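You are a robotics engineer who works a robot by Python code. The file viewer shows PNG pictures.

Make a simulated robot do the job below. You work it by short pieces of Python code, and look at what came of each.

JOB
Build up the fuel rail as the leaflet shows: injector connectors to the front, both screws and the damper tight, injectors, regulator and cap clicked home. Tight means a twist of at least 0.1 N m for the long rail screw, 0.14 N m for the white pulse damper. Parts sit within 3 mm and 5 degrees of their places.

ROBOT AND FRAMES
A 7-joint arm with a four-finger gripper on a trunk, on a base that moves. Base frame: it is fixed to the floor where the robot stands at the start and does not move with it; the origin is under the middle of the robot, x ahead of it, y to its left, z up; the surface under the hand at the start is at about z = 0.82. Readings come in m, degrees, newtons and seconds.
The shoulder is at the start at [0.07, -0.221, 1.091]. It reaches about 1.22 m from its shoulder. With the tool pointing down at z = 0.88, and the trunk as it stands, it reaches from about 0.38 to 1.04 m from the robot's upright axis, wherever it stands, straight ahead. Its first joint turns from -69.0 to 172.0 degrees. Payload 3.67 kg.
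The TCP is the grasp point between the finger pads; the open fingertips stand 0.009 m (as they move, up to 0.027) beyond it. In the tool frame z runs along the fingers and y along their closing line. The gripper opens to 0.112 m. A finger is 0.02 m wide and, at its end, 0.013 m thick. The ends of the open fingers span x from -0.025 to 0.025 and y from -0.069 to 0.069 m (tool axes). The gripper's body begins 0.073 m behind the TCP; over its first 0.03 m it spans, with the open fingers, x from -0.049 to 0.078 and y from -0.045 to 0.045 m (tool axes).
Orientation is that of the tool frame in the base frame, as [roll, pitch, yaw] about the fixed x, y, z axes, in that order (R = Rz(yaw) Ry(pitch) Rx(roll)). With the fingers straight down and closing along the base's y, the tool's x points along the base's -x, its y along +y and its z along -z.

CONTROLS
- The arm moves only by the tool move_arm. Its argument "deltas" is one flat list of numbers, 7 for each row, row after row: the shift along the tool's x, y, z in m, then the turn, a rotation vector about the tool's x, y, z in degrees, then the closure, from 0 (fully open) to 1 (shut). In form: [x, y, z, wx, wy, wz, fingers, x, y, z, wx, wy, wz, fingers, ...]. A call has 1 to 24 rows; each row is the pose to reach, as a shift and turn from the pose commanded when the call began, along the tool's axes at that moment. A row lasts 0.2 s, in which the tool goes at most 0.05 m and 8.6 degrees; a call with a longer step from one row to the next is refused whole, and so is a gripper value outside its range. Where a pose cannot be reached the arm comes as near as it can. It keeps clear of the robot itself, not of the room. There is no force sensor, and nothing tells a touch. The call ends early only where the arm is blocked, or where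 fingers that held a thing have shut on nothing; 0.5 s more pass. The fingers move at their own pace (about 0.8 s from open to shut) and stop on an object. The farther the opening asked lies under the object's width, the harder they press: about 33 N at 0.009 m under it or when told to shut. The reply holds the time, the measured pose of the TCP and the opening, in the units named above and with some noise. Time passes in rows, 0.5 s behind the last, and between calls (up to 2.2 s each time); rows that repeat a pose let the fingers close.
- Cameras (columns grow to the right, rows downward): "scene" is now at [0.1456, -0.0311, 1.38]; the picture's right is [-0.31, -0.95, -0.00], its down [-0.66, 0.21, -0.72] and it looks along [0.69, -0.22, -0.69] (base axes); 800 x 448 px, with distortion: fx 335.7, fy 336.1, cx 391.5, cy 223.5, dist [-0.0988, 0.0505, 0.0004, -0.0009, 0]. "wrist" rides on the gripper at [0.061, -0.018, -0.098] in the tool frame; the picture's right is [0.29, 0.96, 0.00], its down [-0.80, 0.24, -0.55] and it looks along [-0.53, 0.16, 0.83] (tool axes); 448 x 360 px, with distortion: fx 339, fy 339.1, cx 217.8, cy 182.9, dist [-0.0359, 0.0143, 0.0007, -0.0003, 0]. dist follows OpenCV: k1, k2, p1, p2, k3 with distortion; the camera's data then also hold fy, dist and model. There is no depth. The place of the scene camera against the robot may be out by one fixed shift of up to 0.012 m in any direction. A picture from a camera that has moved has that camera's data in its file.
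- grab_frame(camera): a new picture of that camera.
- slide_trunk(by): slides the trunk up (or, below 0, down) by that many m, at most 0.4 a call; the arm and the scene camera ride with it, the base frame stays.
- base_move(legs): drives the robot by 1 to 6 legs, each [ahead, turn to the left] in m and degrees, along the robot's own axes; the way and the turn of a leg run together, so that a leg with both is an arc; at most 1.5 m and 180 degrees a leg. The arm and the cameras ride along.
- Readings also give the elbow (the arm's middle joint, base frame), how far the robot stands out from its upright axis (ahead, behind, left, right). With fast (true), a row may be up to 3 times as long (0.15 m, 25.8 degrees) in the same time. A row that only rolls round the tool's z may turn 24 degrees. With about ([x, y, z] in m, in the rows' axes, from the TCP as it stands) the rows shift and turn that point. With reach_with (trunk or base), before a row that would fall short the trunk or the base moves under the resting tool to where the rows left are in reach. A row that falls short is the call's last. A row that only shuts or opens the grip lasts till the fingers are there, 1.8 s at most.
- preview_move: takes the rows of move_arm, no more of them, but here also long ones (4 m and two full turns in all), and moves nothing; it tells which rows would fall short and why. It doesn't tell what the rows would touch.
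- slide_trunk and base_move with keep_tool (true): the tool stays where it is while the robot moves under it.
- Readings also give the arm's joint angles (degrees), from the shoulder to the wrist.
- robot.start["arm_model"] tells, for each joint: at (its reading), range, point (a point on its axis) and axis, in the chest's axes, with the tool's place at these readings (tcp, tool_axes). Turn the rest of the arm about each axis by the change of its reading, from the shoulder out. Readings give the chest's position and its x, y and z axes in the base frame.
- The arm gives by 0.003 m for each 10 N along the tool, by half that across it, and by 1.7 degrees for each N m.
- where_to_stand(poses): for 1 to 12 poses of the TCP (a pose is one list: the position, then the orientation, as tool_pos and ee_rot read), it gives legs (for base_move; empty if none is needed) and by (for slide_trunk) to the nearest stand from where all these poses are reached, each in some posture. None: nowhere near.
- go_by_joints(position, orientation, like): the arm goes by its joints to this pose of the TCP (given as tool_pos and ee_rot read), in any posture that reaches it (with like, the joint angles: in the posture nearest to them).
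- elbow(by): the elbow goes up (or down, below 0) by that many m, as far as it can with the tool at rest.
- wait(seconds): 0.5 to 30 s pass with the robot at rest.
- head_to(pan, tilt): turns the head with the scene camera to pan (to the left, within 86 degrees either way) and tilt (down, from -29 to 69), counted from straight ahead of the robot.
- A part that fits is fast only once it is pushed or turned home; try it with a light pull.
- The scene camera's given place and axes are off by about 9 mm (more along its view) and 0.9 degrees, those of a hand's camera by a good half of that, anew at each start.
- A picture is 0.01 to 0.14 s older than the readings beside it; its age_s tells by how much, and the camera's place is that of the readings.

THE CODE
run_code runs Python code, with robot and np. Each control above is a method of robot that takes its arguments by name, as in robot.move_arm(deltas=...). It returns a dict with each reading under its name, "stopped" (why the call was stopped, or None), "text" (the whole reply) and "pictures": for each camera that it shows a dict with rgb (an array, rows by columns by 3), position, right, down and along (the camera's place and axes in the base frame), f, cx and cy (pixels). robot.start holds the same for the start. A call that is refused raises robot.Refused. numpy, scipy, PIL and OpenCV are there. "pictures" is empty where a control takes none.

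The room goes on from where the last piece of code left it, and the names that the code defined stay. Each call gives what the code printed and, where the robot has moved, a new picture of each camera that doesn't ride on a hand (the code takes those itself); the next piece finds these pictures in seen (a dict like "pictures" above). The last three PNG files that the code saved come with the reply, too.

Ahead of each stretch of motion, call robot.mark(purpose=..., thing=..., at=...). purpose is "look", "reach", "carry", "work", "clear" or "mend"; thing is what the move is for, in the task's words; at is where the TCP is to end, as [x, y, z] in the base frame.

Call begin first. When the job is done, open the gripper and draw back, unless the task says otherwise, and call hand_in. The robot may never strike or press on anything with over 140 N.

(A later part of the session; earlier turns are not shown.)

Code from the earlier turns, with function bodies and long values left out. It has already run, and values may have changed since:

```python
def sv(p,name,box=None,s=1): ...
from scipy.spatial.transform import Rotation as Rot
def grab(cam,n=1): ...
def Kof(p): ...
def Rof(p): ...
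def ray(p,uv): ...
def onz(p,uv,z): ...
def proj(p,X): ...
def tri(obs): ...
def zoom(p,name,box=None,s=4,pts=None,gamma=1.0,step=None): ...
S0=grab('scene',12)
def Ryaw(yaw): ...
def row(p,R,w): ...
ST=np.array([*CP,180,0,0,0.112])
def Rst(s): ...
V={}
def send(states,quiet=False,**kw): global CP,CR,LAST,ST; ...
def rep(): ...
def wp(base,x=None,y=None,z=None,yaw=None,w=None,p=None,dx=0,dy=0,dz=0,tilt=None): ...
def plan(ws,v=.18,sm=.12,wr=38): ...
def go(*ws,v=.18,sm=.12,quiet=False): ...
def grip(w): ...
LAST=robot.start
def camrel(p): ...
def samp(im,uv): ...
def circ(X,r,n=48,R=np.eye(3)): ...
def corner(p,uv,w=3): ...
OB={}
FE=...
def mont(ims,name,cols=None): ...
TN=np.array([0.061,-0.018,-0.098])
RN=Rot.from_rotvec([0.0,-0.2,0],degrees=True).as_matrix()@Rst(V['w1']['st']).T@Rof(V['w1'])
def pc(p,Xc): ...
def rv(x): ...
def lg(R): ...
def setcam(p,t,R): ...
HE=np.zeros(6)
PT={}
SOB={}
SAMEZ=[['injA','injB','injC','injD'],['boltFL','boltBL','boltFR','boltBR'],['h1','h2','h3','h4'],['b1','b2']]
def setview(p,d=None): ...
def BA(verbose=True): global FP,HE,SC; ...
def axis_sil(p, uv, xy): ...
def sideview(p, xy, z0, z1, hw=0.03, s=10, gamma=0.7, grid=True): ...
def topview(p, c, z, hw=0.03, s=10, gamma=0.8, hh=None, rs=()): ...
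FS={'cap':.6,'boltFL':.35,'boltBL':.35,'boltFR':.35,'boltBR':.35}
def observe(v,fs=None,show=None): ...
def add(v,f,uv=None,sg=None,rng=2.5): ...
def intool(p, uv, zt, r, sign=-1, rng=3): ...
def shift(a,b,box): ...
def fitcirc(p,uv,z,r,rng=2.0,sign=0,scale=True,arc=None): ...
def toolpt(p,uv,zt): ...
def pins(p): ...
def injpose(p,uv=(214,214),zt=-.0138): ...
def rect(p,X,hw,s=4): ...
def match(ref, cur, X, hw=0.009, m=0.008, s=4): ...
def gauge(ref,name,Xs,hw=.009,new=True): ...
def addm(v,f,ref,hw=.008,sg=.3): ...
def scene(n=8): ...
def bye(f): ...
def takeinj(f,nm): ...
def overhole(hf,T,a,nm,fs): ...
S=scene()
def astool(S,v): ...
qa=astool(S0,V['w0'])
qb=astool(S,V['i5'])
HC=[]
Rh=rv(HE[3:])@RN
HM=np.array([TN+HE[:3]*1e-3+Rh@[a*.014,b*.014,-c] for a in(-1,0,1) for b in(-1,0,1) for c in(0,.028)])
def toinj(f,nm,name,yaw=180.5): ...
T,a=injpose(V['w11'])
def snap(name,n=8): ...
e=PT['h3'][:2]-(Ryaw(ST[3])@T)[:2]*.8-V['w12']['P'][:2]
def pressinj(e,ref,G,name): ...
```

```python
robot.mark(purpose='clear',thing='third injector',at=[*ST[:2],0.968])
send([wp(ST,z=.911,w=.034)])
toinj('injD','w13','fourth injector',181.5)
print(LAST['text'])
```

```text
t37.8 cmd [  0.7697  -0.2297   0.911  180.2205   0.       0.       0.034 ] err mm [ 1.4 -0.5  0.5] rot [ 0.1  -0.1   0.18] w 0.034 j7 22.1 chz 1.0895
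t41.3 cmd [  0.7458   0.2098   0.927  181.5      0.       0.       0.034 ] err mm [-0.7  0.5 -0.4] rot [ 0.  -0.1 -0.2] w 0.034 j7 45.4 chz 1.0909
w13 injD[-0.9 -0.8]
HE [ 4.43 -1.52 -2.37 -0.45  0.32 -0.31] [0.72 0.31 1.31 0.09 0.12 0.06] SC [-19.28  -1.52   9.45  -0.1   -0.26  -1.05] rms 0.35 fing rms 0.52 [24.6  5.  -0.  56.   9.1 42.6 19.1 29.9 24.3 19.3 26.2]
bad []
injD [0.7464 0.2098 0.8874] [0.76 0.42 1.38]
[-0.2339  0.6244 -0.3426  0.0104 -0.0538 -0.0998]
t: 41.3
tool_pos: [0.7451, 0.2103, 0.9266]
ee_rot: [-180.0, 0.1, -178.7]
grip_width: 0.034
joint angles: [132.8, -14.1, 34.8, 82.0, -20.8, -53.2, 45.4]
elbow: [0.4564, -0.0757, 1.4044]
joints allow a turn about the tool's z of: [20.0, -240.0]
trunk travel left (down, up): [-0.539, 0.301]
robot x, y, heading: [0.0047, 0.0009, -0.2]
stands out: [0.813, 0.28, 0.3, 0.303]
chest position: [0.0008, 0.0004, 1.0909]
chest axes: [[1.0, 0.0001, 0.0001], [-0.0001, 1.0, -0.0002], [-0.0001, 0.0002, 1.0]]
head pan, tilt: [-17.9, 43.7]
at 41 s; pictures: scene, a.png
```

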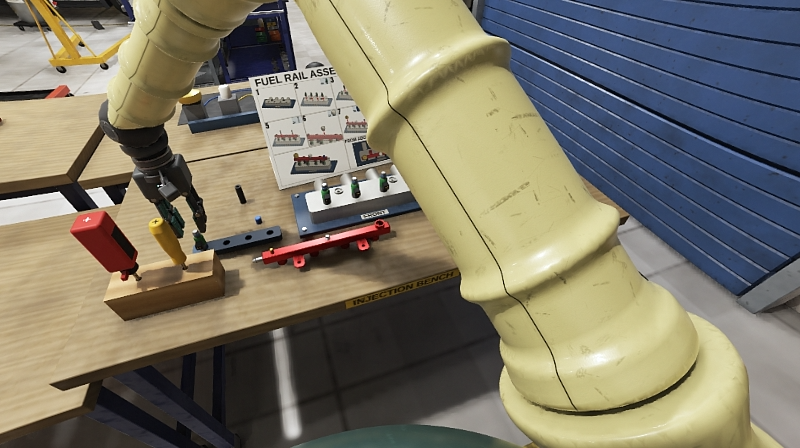

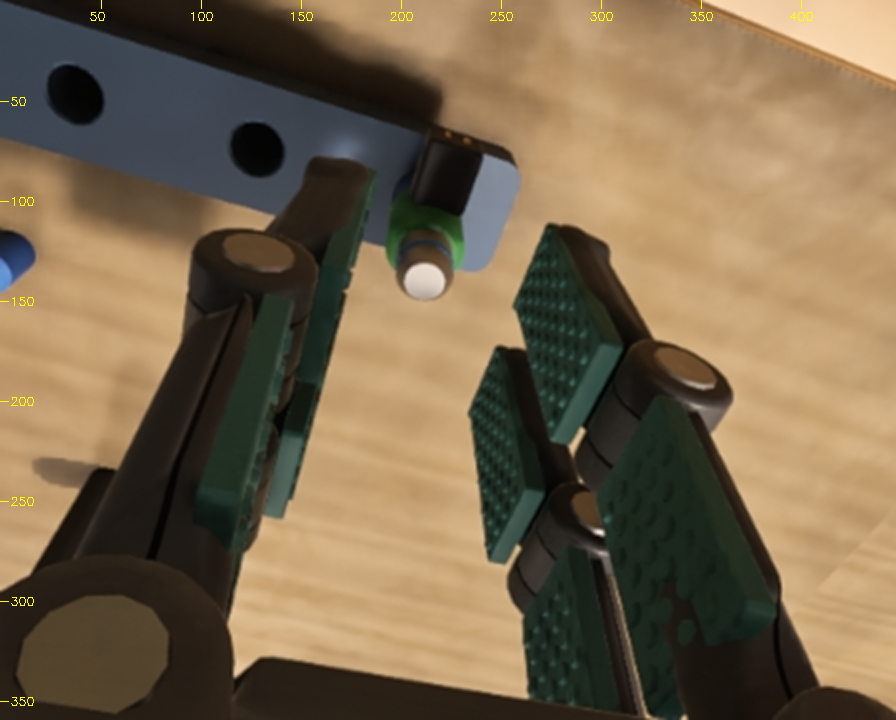

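```python
t=PT['injD'][:2]-[.0005,.0002]-V['w13']['d'][:2]*1e-3*.7
go(dict(p=[*t,.874],w=.030),v=.08);grip(0);bye('injD')
robot.mark(purpose='carry',thing='fourth injector',at=[0.771,-0.303,0.91])
go(dict(dz=.03,v=.07),dict(p=[0.756,0.15,0.955]),dict(p=[0.764,-0.04,0.998],v=.23),dict(p=[0.768,-0.296,0.997],v=.23))
snap('w14');T,a=injpose(V['w14'])
FE['I3']=FE['I1'];PT['I3']=np.r_[PT['h3'][:2]-[.0006,.0003],.9247]
observe('w14',['h4','b1','b2','I1','I2','I3','boltFR','boltBR'],'a.png');BA(['h4','b1','b2','I3','I2'])
e=overhole('h4',T,a,'w15',['I3','b2','boltFR','boltBR']);zoom(V['w15'],'b.png',None,2);
```

```text
t42.7 cmd [  0.7461   0.2091   0.874  181.5      0.       0.       0.03  ] err mm [-0.1  0.4 -0.1] rot [ 0.  -0.1 -0.2] w 0.0312 j7 45.5 chz 1.0909
t43.2 cmd [  0.7461   0.2091   0.874  181.5      0.       0.       0.    ] err mm [-0.1  0.3 -0.1] rot [ 0.  -0.1 -0.2] w 0.0166 j7 45.5 chz 1.0909
t47.3 cmd [  0.768  -0.296   0.997 181.5     0.      0.      0.   ] err mm [-0.2 -0.7 -1.2] rot [ 0.  -0.1 -0.2] w 0.0166 j7 19.1 chz 1.0908
uv [213.  214.5] tool mm [ -1.12   0.15 -13.8 ] r 4.66 e 0.13
pins [[241.4, 110.6], [227.7, 106.5]] [26.7 -0.1 27.5] ccw 0.28
w14 h4[1.  0.6] I2[1.6 0.4] I3[1.4 0.6]
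HE [ 4.43 -1.49 -2.39 -0.45  0.33 -0.3 ] [0.72 0.31 1.31 0.08 0.12 0.05] SC [-19.09  -1.42   9.42  -0.11  -0.25  -1.04] rms 0.35 fing rms 0.52 [24.7  5.  -0.  56.   9.1 42.6 19.1 29.9 24.3 19.4 26.2]
bad []
I2 [ 0.7693 -0.1594  0.9251] [0.77 0.45 1.46]
I3 [ 0.77   -0.2313  0.9251] [0.78 0.42 1.46]
b1 [ 0.8013 -0.1227  0.8693] [0.8  0.39 1.43]
b2 [ 0.8027 -0.2666  0.8693] [0.81 0.45 1.43]
h4 [ 0.7714 -0.303   0.8688] [0.77 0.43 1.41]
t48.6 cmd [  0.7705  -0.3032   0.931  180.0904   0.       0.       0.    ] err mm [-0.4  1.1 -0.5] rot [0.1  0.   0.01] w 0.0166 j7 20.8 chz 1.0909
w15
HE [ 4.43 -1.49 -2.39 -0.45  0.33 -0.3 ] [0.72 0.31 1.31 0.08 0.12 0.05] SC [-19.09  -1.42   9.42  -0.11  -0.25  -1.04] rms 0.35 fing rms 0.52 [24.7  5.  -0.  56.   9.1 42.6 19.1 29.9 24.3 19.4 26.2]
bad []
h4 [ 0.7714 -0.303   0.8688] [0.77 0.43 1.41]
corr [ 0.2693 -0.7957] [-0.2693  0.7957 -0.375   0.0594  0.0362  0.0142]
at 49 s; pictures: scene, a.png, b.png
```

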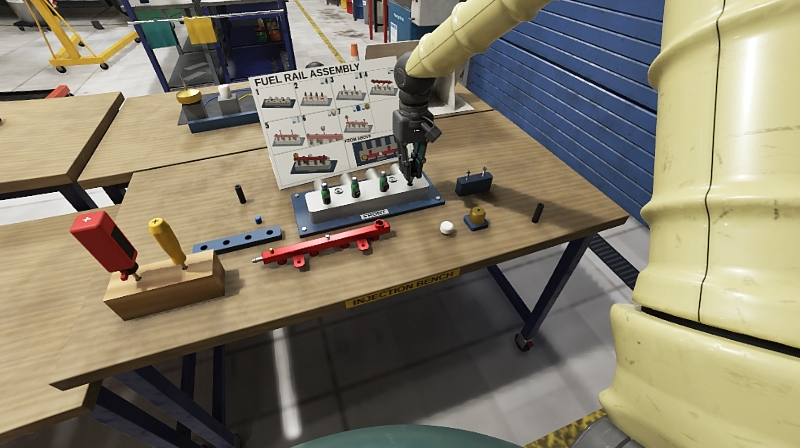

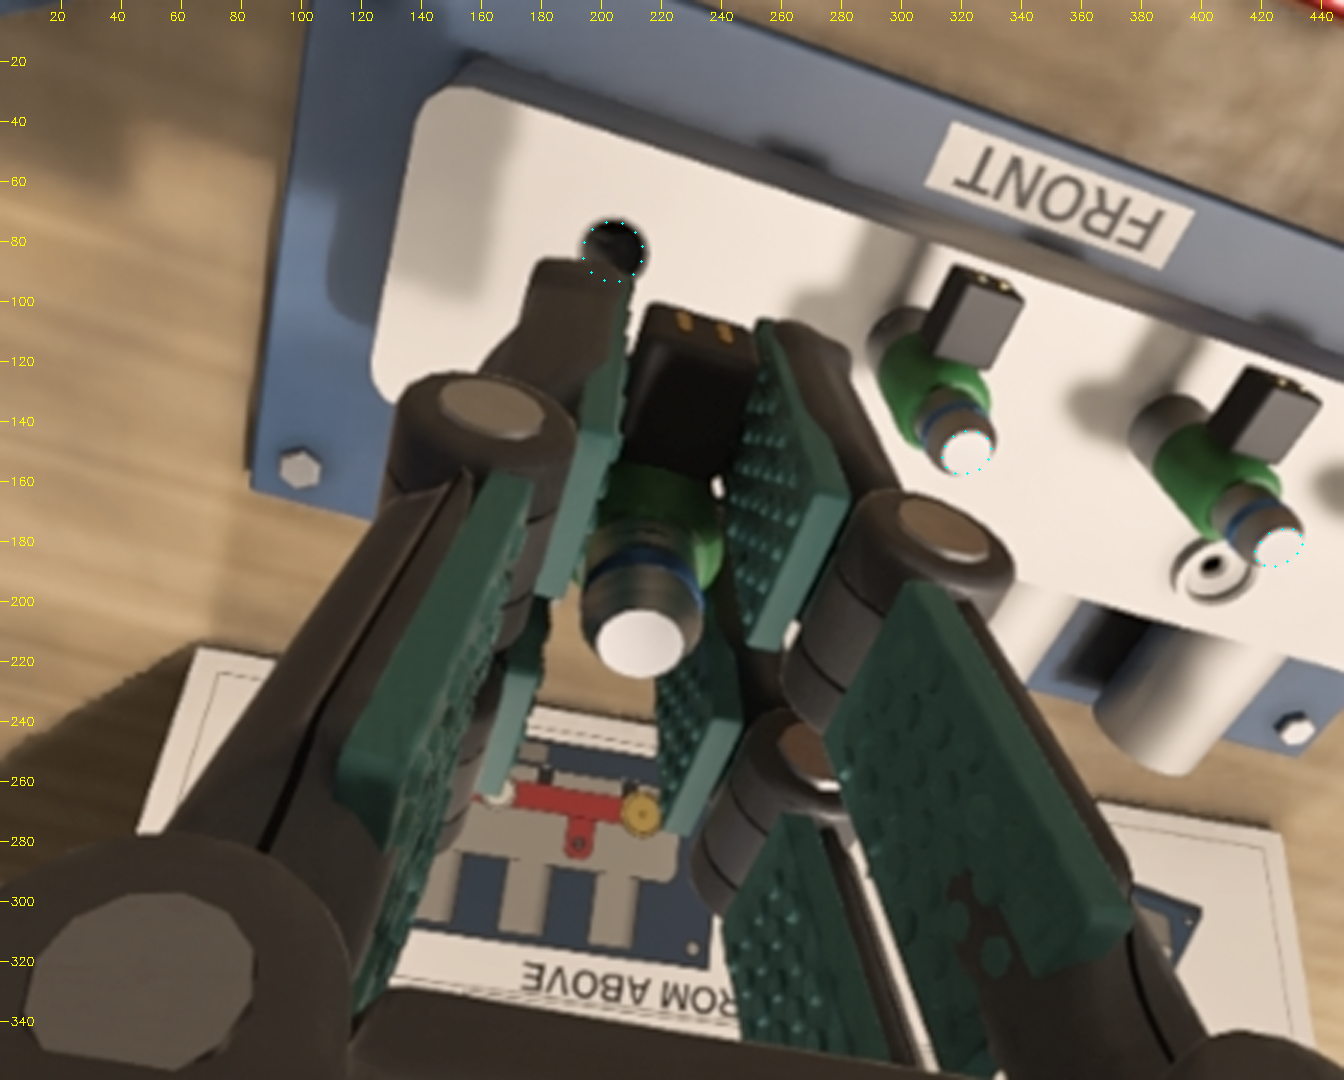

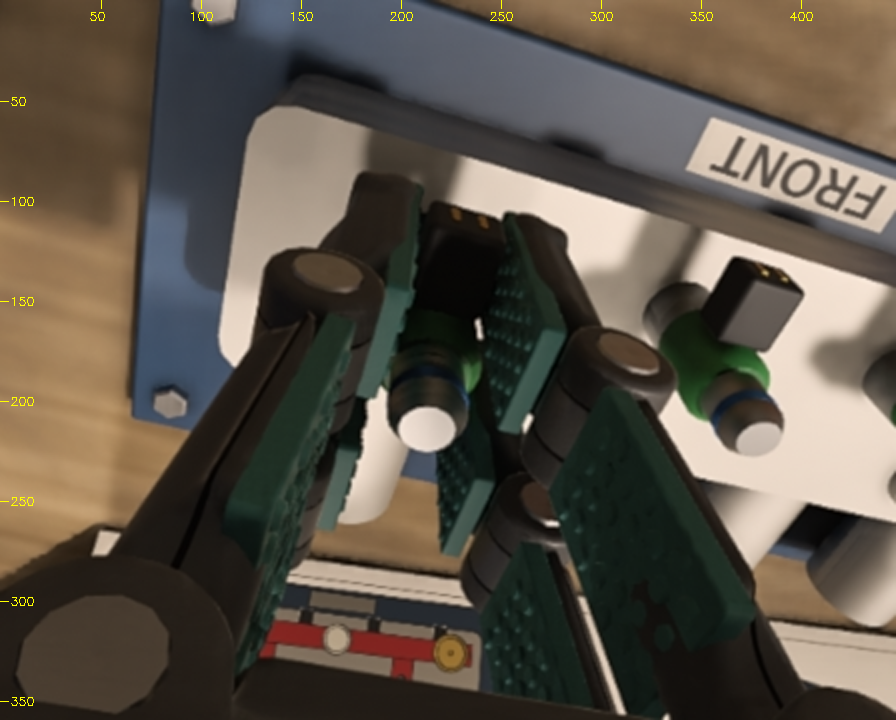

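```python
add('w15','I3');addm('w14','boltBR','w11');addm('w15','boltBR','w14');add('w14','b1');addm('w14','boltBL','w11',sg=.5)
BA(['h4','I3'])
e=PT['h4'][:2]-(Ryaw(ST[3])@T)[:2]*.8-V['w15']['P'][:2];print(e)
pressinj(e,'w15',['boltBR','I3'],'fourth injector')
```

```text
w15 I3 [378.9 219.4] [-0.5 -2. ] r 4.54 e 0.16
w14 boltBR match 0.91 [-0.5  0.2]
w15 boltBR match 0.98 [-0.2 -0.3]
w14 b1 [403.4 187.7] [0.4 0.2] r 1.96 e 0.12
w14 boltBL match 0.99 [0.8 0.4]
HE [ 4.46 -1.39 -2.43 -0.41  0.32 -0.29] [0.71 0.29 1.31 0.08 0.11 0.05] SC [-19.46  -1.18   9.37  -0.11  -0.27  -1.07] rms 0.35 fing rms 0.52 [24.7  5.  -0.  56.   9.1 42.6 19.1 29.9 24.3 19.4 26.2]
bad []
I3 [ 0.7703 -0.2313  0.9243] [0.75 0.4  1.4 ]
h4 [ 0.7714 -0.3034  0.8686] [0.76 0.38 1.39]
[-0.0001 -0.0009]
t50.1 cmd [  0.7704  -0.304    0.902  180.0904   0.       0.       0.    ] err mm [0.3 0.7 7.6] rot [ 0.1  -0.3   0.11] w 0.0166 j7 20.9 chz 1.0905
w15p actual [ 0.7704 -0.3036  0.9108] dev [-0.02  0.43  8.85  0.15 -0.33  0.06] match [0.93, 0.97] rms 0.65
uv [213.4 213.7] tool mm [ -0.79   0.23 -13.79] r 4.69 e 0.06
pins [[227.9, 106.3], [241.3, 109.7]] [26.6 -0.2 27.5] ccw 0.52
t50.9 cmd [  0.7704  -0.304    0.9132 180.0904   0.       0.       0.    ] err mm [ 0.4  0.7 -3.6] rot [ 0.2  -0.2   0.01] w 0.0166 j7 20.8 chz 1.0909
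w15q actual [ 0.7704 -0.3035  0.9107] dev [ 0.05  0.58 -2.57  0.19 -0.28 -0.03] match [0.99, 1.0] rms 0.57
at 51 s; pictures: scene, a.png
```

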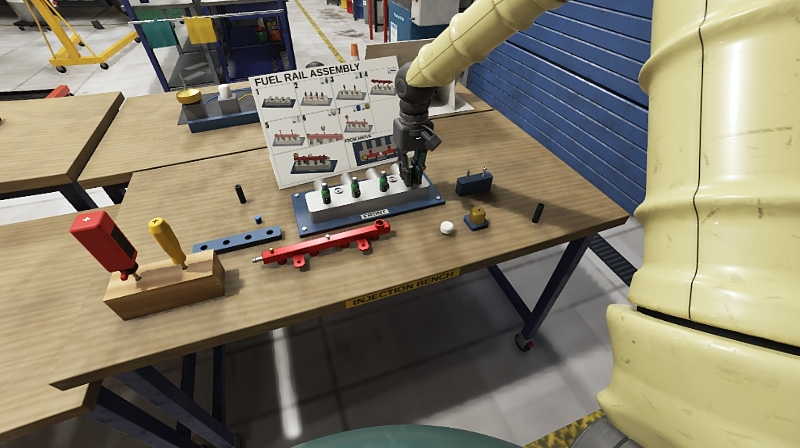

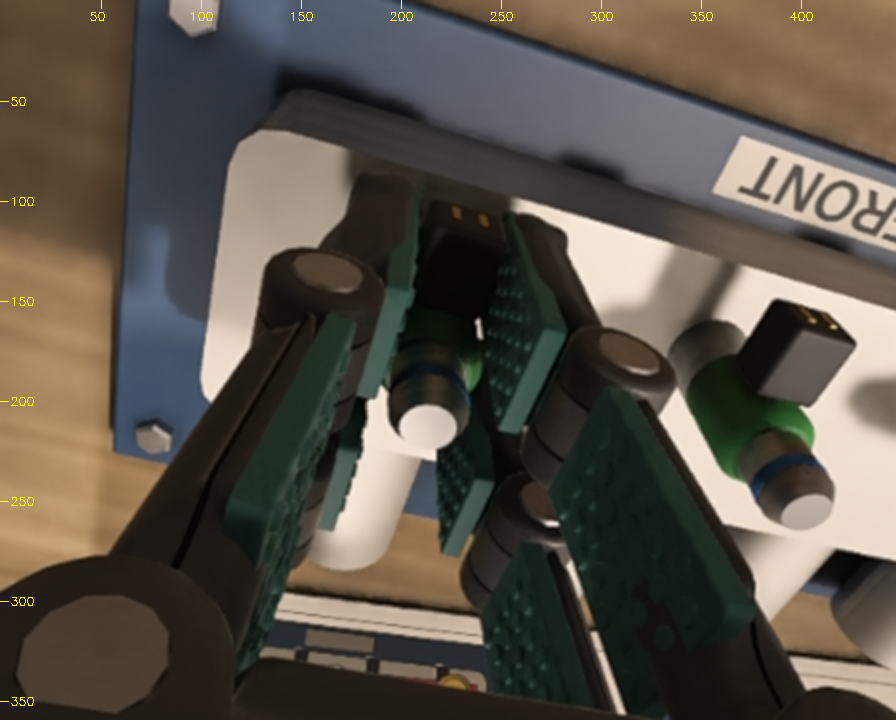

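```python
for f,uv,z in [('sp2',(539.7,204.7),.8717),('damp',(446.4,225.7),.84),('reg',(478,210.5),.865),('sc1',(467.9,171.8),.89),('sc2',(484.2,167.8),.89)]:
    PT[f]=onz(S0,uv,z);print(f,PT[f])
print(onz(S0,(534.5,220.6),.82))
robot.mark(purpose='clear',thing='fourth injector',at=[*ST[:2],0.968])
send([wp(ST,z=.911,w=.036)])
robot.mark(purpose='reach',thing='first spacer',at=[*PT['sp2'][:2],0.878])
go(dict(z=.975,v=.14),dict(p=[.70,-.405,.985],w=.04,yaw=180.5),v=.2)
snap('w16');zoom(V['w16'],'a.png',None,3,proj(V['w16'],[PT[f] for f in('sp2','damp','reg','sc1','sc2')]))
go(dict(p=[PT['sp2'][0]+.012,PT['sp2'][1]+.025,.965]),v=.2)
snap('w17');zoom(V['w17'],'b.png',None,3,proj(V['w17'],[PT[f] for f in('sp2','damp','reg','sc1','sc2')]));
```

```text
sp2 [ 0.5891 -0.5734  0.8717]
damp [ 0.6256 -0.342   0.84  ]
reg [ 0.6257 -0.4227  0.865 ]
sc1 [ 0.7458 -0.4565  0.89  ]
sc2 [ 0.7486 -0.5073  0.89  ]
[ 0.5874 -0.5748  0.82  ]
t51.7 cmd [  0.7704  -0.304    0.911  180.0904   0.       0.       0.036 ] err mm [-0.3 -0.7 -0.5] rot [ 0.2  -0.2   0.01] w 0.0363 j7 20.7 chz 1.0913
t53.6 cmd [  0.7    -0.405   0.985 180.5     0.      0.      0.04 ] err mm [1.7 0.3 0.4] rot [-0.1 -0.3  0.1] w 0.0394 j7 15.2 chz 1.0914
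t55.3 cmd [  0.6011  -0.5484   0.965  180.5      0.       0.       0.04  ] err mm [-0.9  1.9  1.5] rot [ 0.  -0.3  0.1] w 0.0394 j7 7.4 chz 1.0933
at 55 s; pictures: scene, a.png, b.png
```

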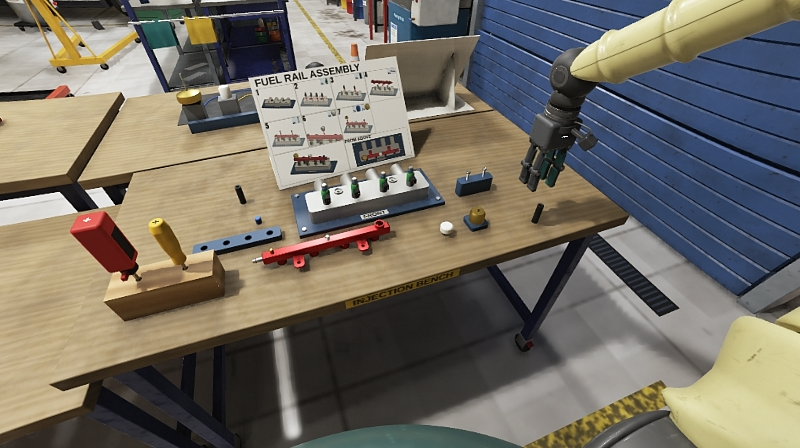

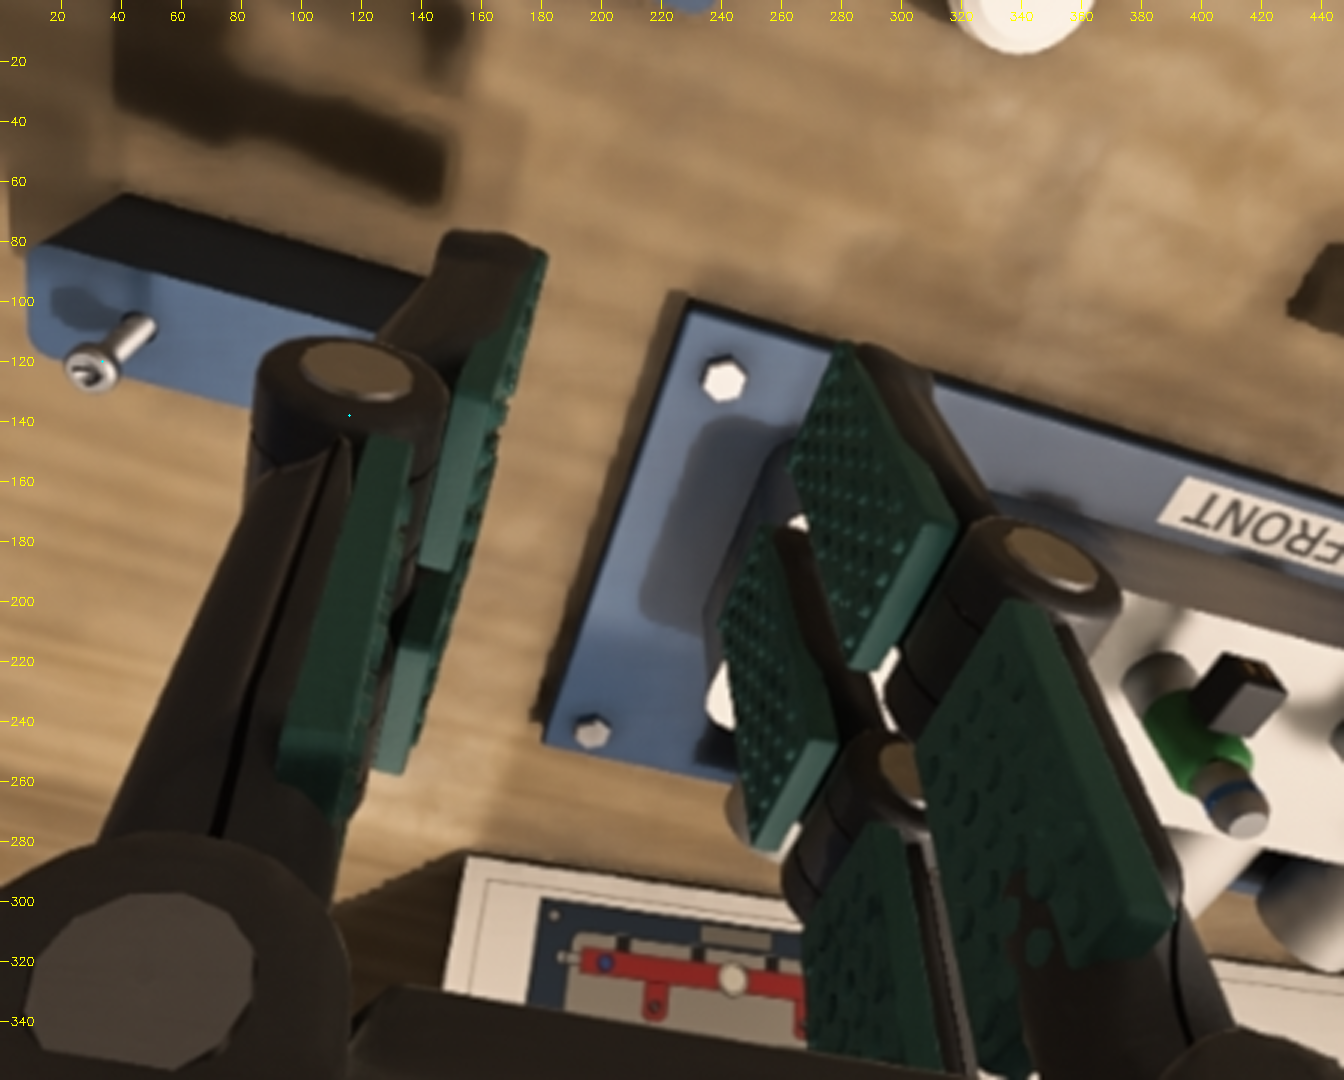

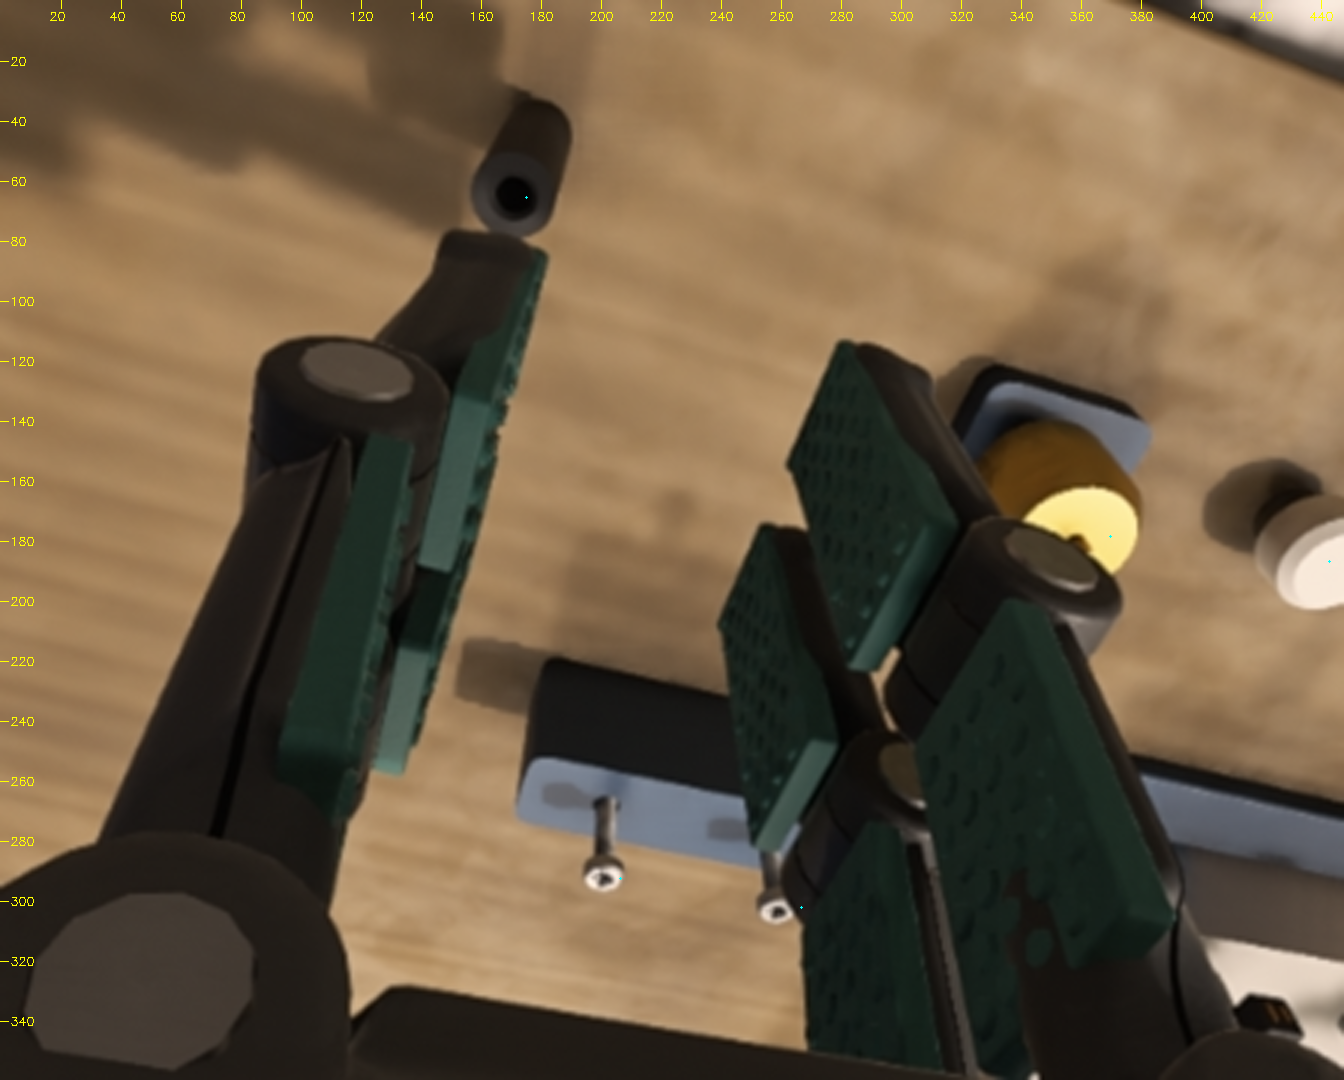

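```python
FE['sp2']=(.870,.003,2);PT['sp2'][2]=.870;add('w17','sp2',(172,64.5))
add('w16','boltFR',(241,126.5));add('w16','boltBR',(197,244.5),.5);add('w16','I3',sg=.4)
OB['w16','sc2']=(np.array([28.6,123.6]),.5);OB['w17','sc2']=(np.array([200.8,292.6]),.4);OB['w17','sc1']=(np.array([258.6,303.4]),.4);SAMEZ+=[['sc1','sc2']]
SOB['sc1']=(np.array([467.9,171.6]),.6);SOB['sc2']=(np.array([484.2,167.5]),.6);SOB['sp2']=(np.array([539.7,204.7]),.5)
BA(['sp2','sp1','sc1','sc2']);print(V['w17']['d'])
X=onz(V['w17'],OB['w17','sp2'][0],.870);print(X)
go(dict(p=[X[0]-.0006,X[1],.914],w=.034),v=.1)
snap('w18');zoom(V['w18'],'a.png',None,3,proj(V['w18'],[X]+[PT[f] for f in('sc1','sc2')]),gamma=.7);
```

```text
w17 sp2 [171.   64.6] [-1.   0.1] r 3.28 e 0.08
w16 boltFR [241. 127.] [0.  0.5] r 5.23 e 0.18
w16 boltBR [196.8 244.9] [-0.2  0.4] r 5.22 e 0.12
w16 I3 [416. 276.] [-1.5  0.4] r 5.62 e 0.21
HE [ 4.46 -1.46 -2.39 -0.43  0.32 -0.31] [0.71 0.29 1.31 0.07 0.11 0.05] SC [-20.02  -0.09   9.82  -0.18  -0.27  -1.11] rms 0.35 fing rms 0.52 [24.7  5.  -0.  56.   9.1 42.6 19.1 29.9 24.3 19.4 26.2]
bad []
sc1 [ 0.7526 -0.4615  0.8868] [1.24 0.66 1.62]
sc2 [ 0.7533 -0.5114  0.8868] [1.05 0.55 1.62]
sp1 [0.9085 0.123  0.8713] [0.91 0.41 1.44]
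sp2 [ 0.5901 -0.5765  0.8698] [1.04 0.62 2.67]
[-0.2002  0.6905  0.5013  0.0163 -0.1385  0.051 ]
[ 0.5901 -0.5765  0.87  ]
t56.7 cmd [  0.5895  -0.5765   0.914  180.5      0.       0.       0.034 ] err mm [ 0.6  0.4 -1.2] rot [0.  0.  0.3] w 0.035 j7 6.2 chz 1.0928
at 57 s; pictures: scene, a.png
```

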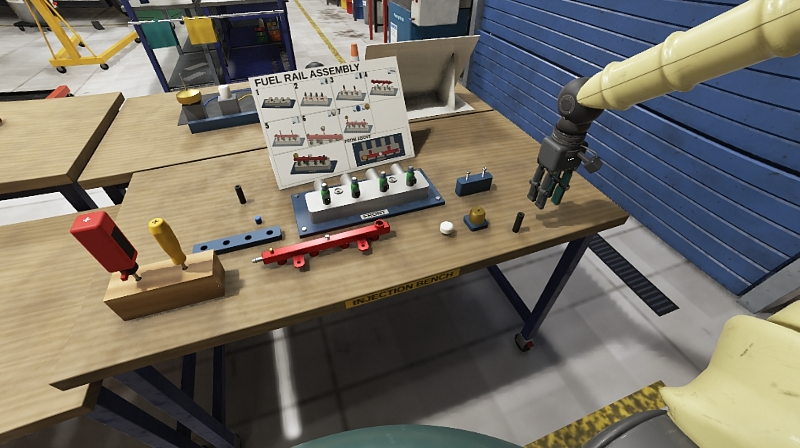

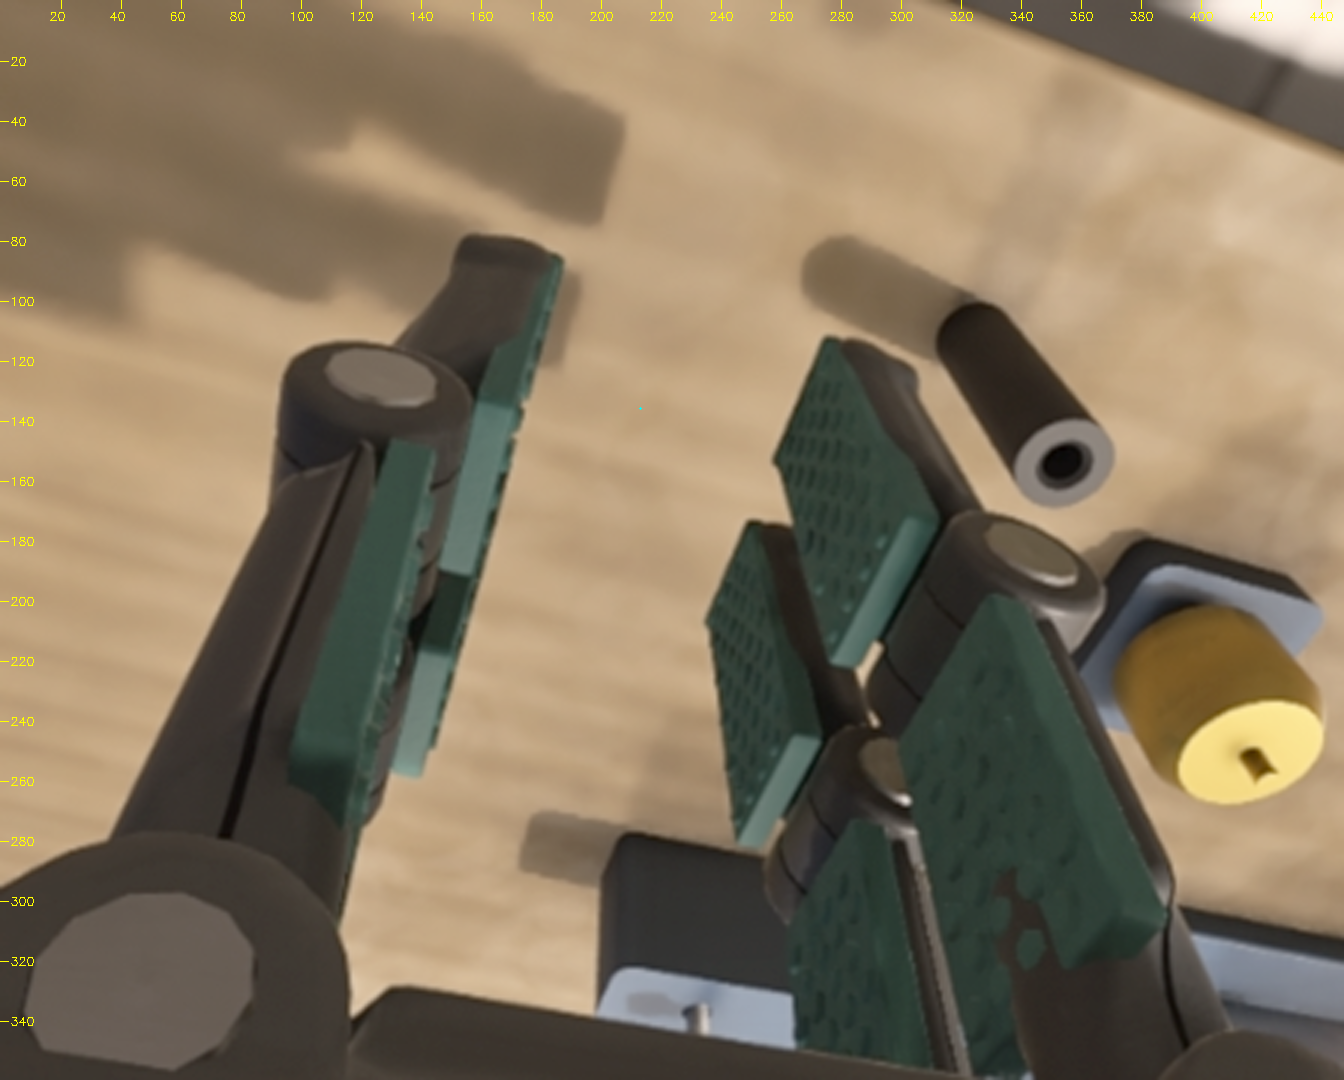

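```python
p=V['w18']
u,rr,e_=fitcirc(p,(354,154),.8713,.0075,sign=0);X=onz(p,u,.8713);print(u,rr,e_,X)
S=scene();print(onz(S,(520.6,214.4),.8713))
mont([zoom(S0,None,(60,150,580,330),3),zoom(S,None,(60,150,580,330),3)],'a.png',1)
mont([sideview(p,X,.80,.89,.025),sideview(S,X,.80,.89,.025)],'b.png')
```

```text
[354.3553 154.5189] 0.007997803334109405 0.08926259846303555 [ 0.5784 -0.5089  0.8713]
[ 0.5746 -0.5081  0.8713]
at 57 s; pictures: a.png, b.png
```

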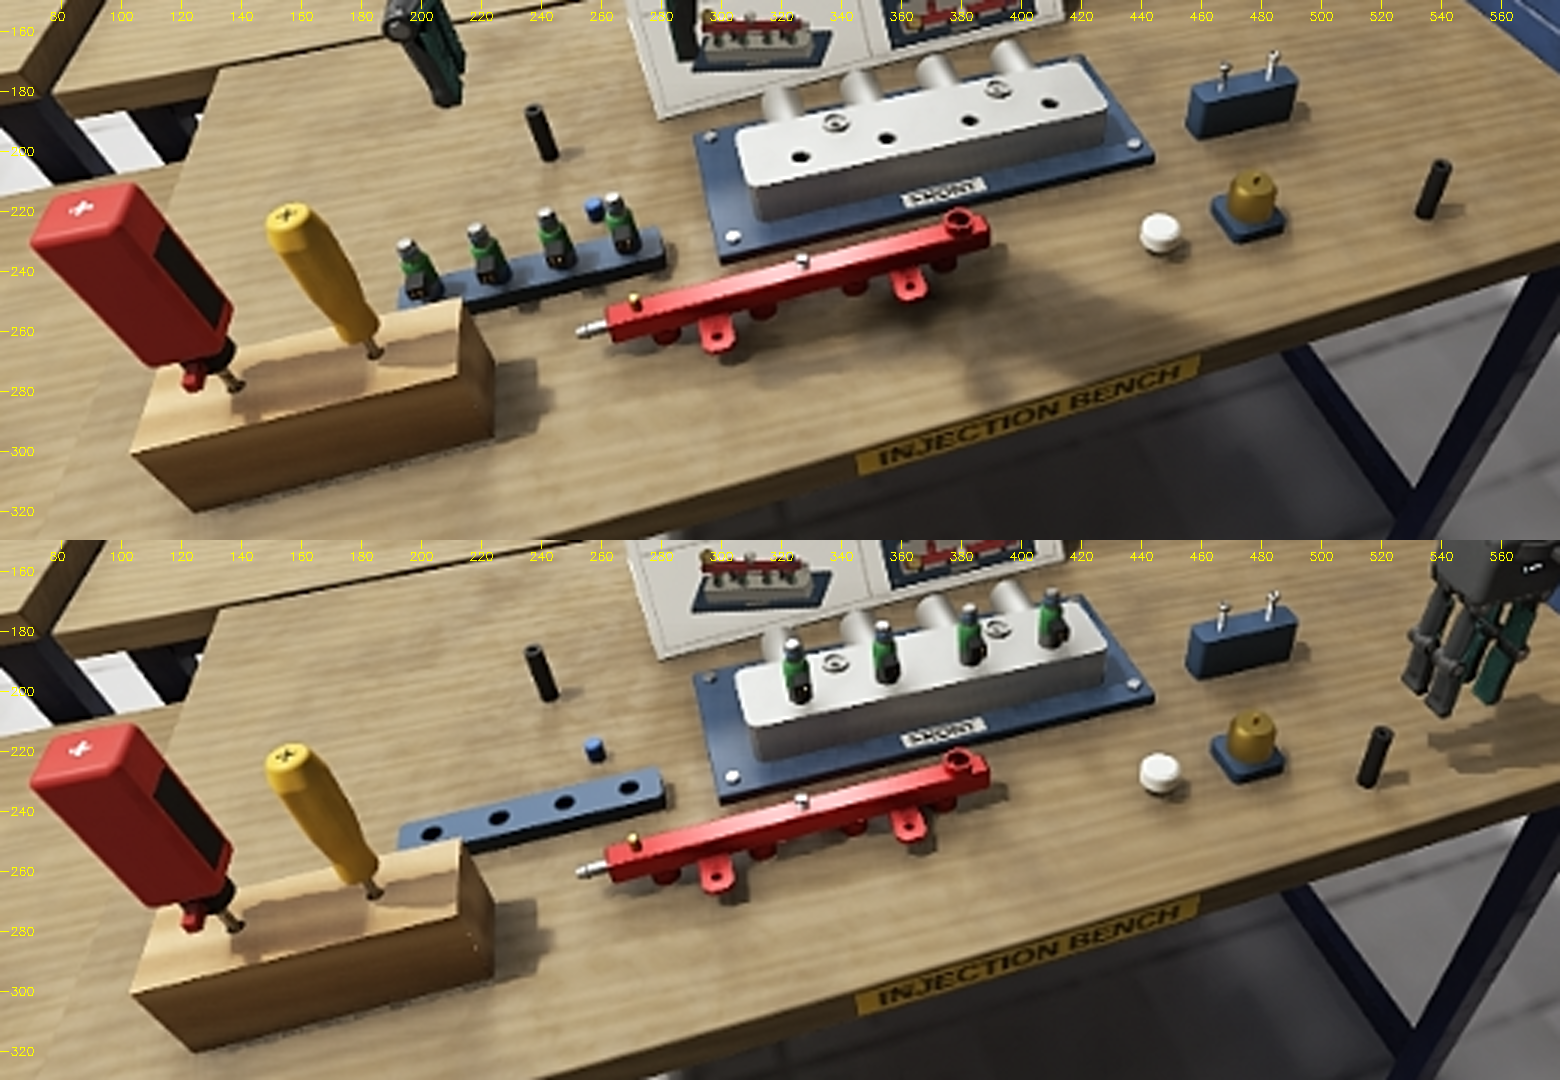

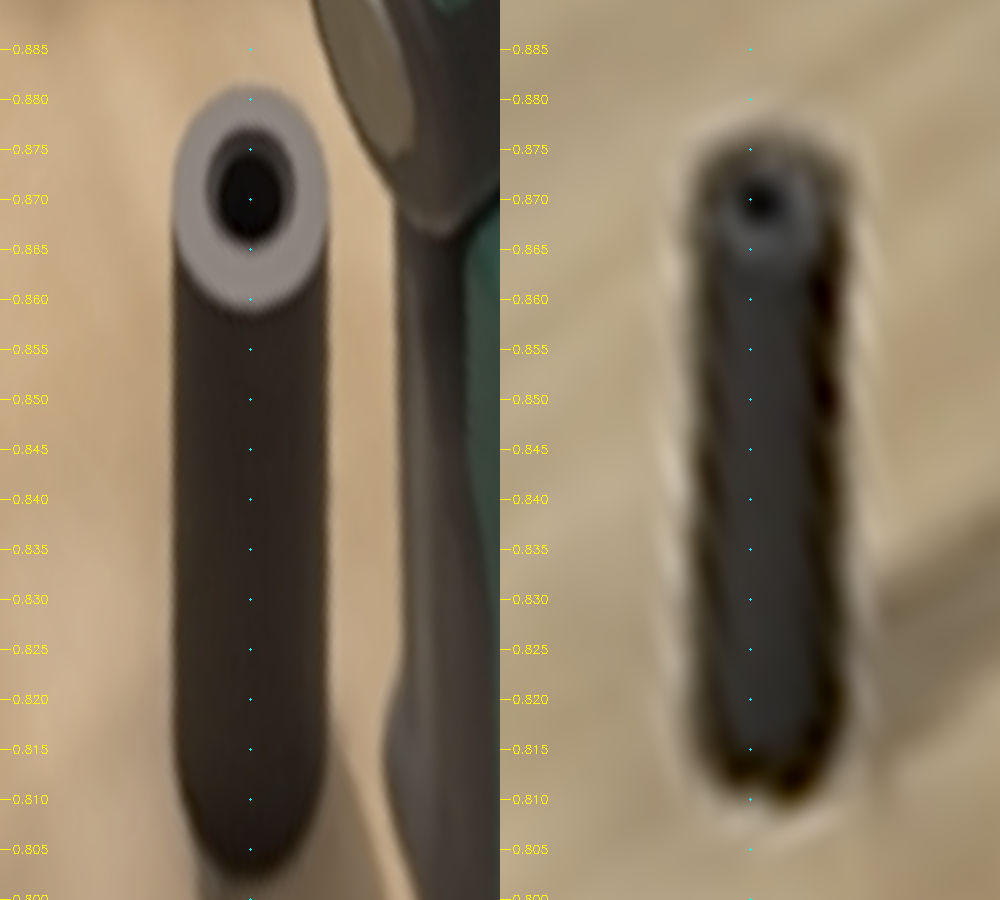

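```python
bye('sp2');FE['sp2n']=(.8713,.0045,1);PT['sp2n']=X.copy();add('w18','sp2n',u)
robot.mark(purpose='reach',thing='first spacer',at=[X[0],X[1],0.878])
go(dict(p=[X[0]-.0006,X[1],.91],w=.034),v=.12)
snap('w19');observe('w19',['sp2n'],'a.png');BA(['sp2n']);print(V['w19']['d']);intool(V['w19'],proj(V['w19'],PT['sp2n']),V['w19']['P'][2]-PT['sp2n'][2],.0045,1);
```

```text
w18 sp2n [354.5 154.8] [0.1 0.3] r 4.45 e 0.17
t58.2 cmd [  0.5778  -0.5089   0.91   180.5      0.       0.       0.034 ] err mm [ 1.1 -0.5  0.2] rot [-0.1 -0.   0.3] w 0.035 j7 13.0 chz 1.0917
w19 sp2n[-2.   2.1]
HE [ 4.46 -1.46 -2.39 -0.43  0.32 -0.3 ] [0.71 0.29 1.31 0.07 0.11 0.05] SC [-20.01  -0.08   9.83  -0.18  -0.27  -1.12] rms 0.34 fing rms 0.52 [24.7  5.  -0.  56.   9.1 42.6 19.1 29.9 24.3 19.4 26.2]
bad []
sp2n [ 0.5783 -0.5097  0.8727] [1.01 0.69 2.03]
[ 0.231  -0.3406 -0.0137 -0.042  -0.008   0.1044]
uv [212.7 141.6] tool mm [-0.3  -0.37 37.29] r 4.53 e 0.07
at 58 s; pictures: scene, a.png
```

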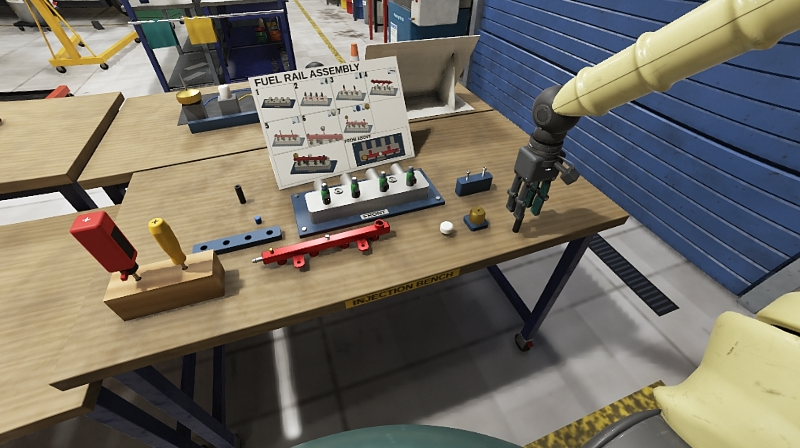

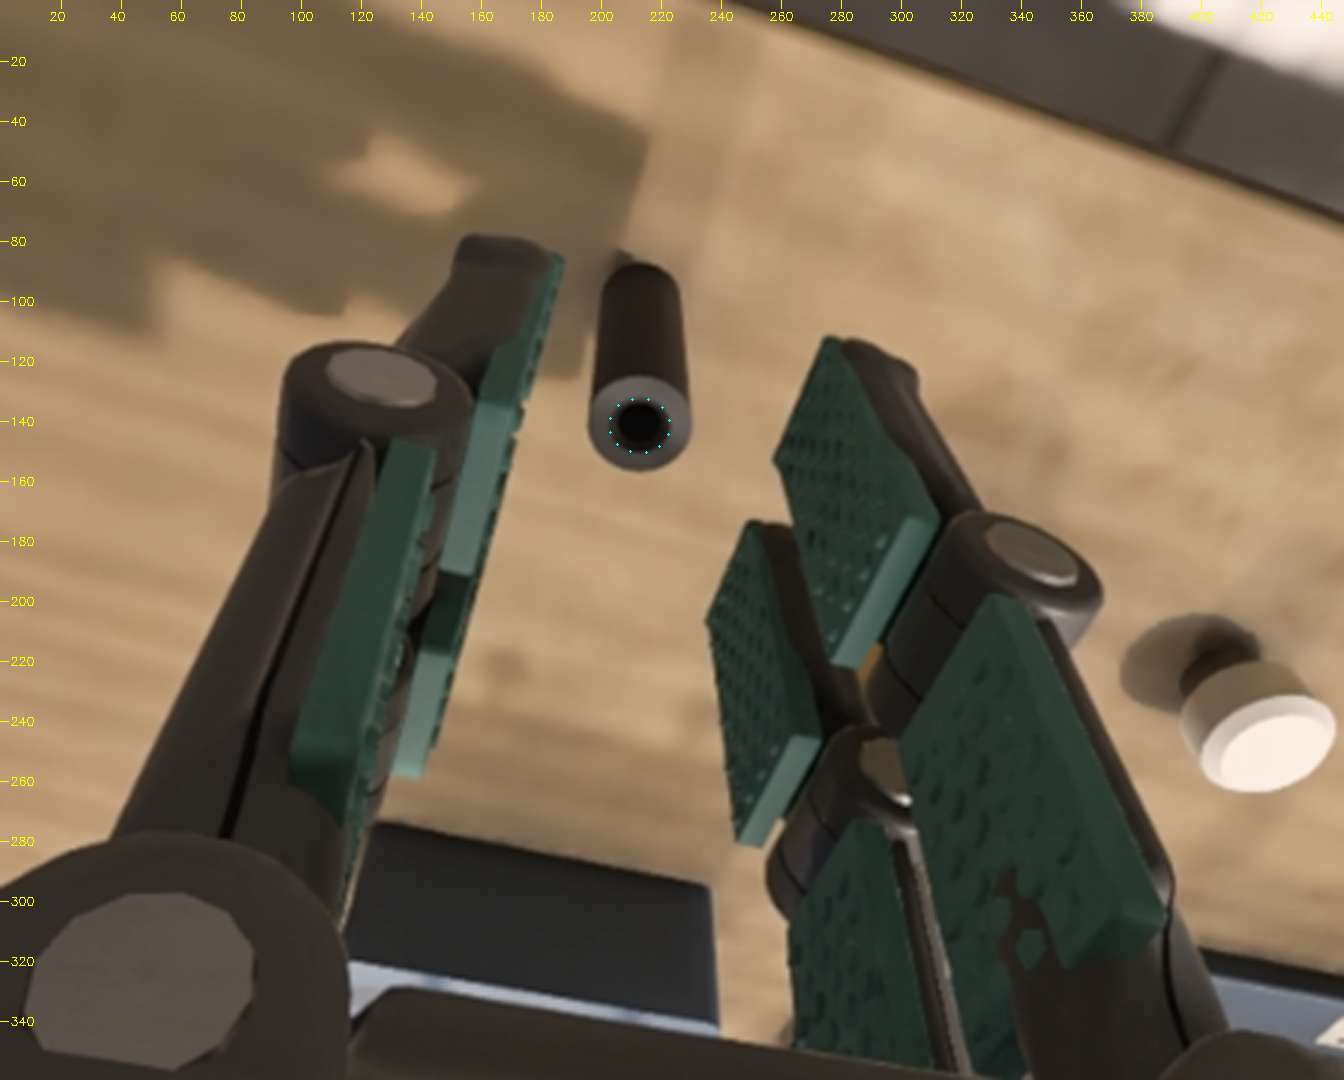

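```python
go(dict(z=.879,dx=-.0003,dy=-.0005,w=.028),v=.07);grip(0);bye('sp2n')
assert .008<LAST['grip_width']<.017
p=snap('g2');T=intool(p,proj(p,PT['sp2n']),p['P'][2]-PT['sp2n'][2],.0045,1,4)
robot.mark(purpose='carry',thing='first spacer',at=[*PT['b2'][:2],0.929])
go(dict(dz=.03,v=.1),dict(p=[0.63,-0.455,0.975]),dict(p=[0.74,-0.335,1.003]),dict(p=[0.801,-0.268,1.0],v=.15),v=.2)
p=snap('w20');T=intool(p,proj(p,p['P']+p['R']@T),T[2],.0045,1,3)
FE['I4']=FE['I1'];PT['I4']=np.r_[PT['h4'][:2]-[.0006,.0003],.9245]
observe('w20',['b1','b2','I1','I2','I3','I4','boltBR'],'a.png');BA(['b1','b2','I3','I4']);print(p['d'])
```

```text
t59.5 cmd [  0.5775  -0.5094   0.879  180.5      0.       0.       0.028 ] err mm [ 1.5  0.7 -0.9] rot [-0.   0.1  0.3] w 0.0276 j7 14.1 chz 1.0913
t60.1 cmd [  0.5775  -0.5094   0.879  180.5      0.       0.       0.    ] err mm [ 1.1  0.9 -0.6] rot [-0.   0.1  0.3] w 0.0119 j7 14.0 chz 1.0914
uv [213.1 179.7] tool mm [-0.36 -0.07  5.85] r 4.4 e 0.23
t63.1 cmd [  0.801  -0.268   1.    180.5     0.      0.      0.   ] err mm [1.  0.5 0.7] rot [-0.   0.1  0.3] w 0.0119 j7 20.2 chz 1.0921
uv [213.1 179.8] tool mm [-0.4  -0.08  5.85] r 4.38 e 0.18
w20 I2[-1.4  1.1] I3[-0.1  1.6] I4[1.7 2.8]
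HE [ 4.41 -1.48 -2.39 -0.44  0.33 -0.31] [0.71 0.29 1.31 0.07 0.11 0.05] SC [-19.92  -0.16   9.99  -0.17  -0.26  -1.11] rms 0.35 fing rms 0.52 [24.6  5.  -0.  56.   9.1 42.6 19.1 29.9 24.3 19.4 26.3]
bad []
I3 [ 0.7706 -0.2312  0.9237] [0.73 0.35 1.38]
I4 [ 0.7713 -0.303   0.9238] [0.75 0.39 1.38]
b1 [ 0.8016 -0.1228  0.8689] [0.76 0.38 1.38]
b2 [ 0.803  -0.2671  0.8689] [0.78 0.4  1.38]
[-0.0088  0.096   0.9963  0.0583  0.0486  0.1166]
at 63 s; pictures: scene, a.png
```

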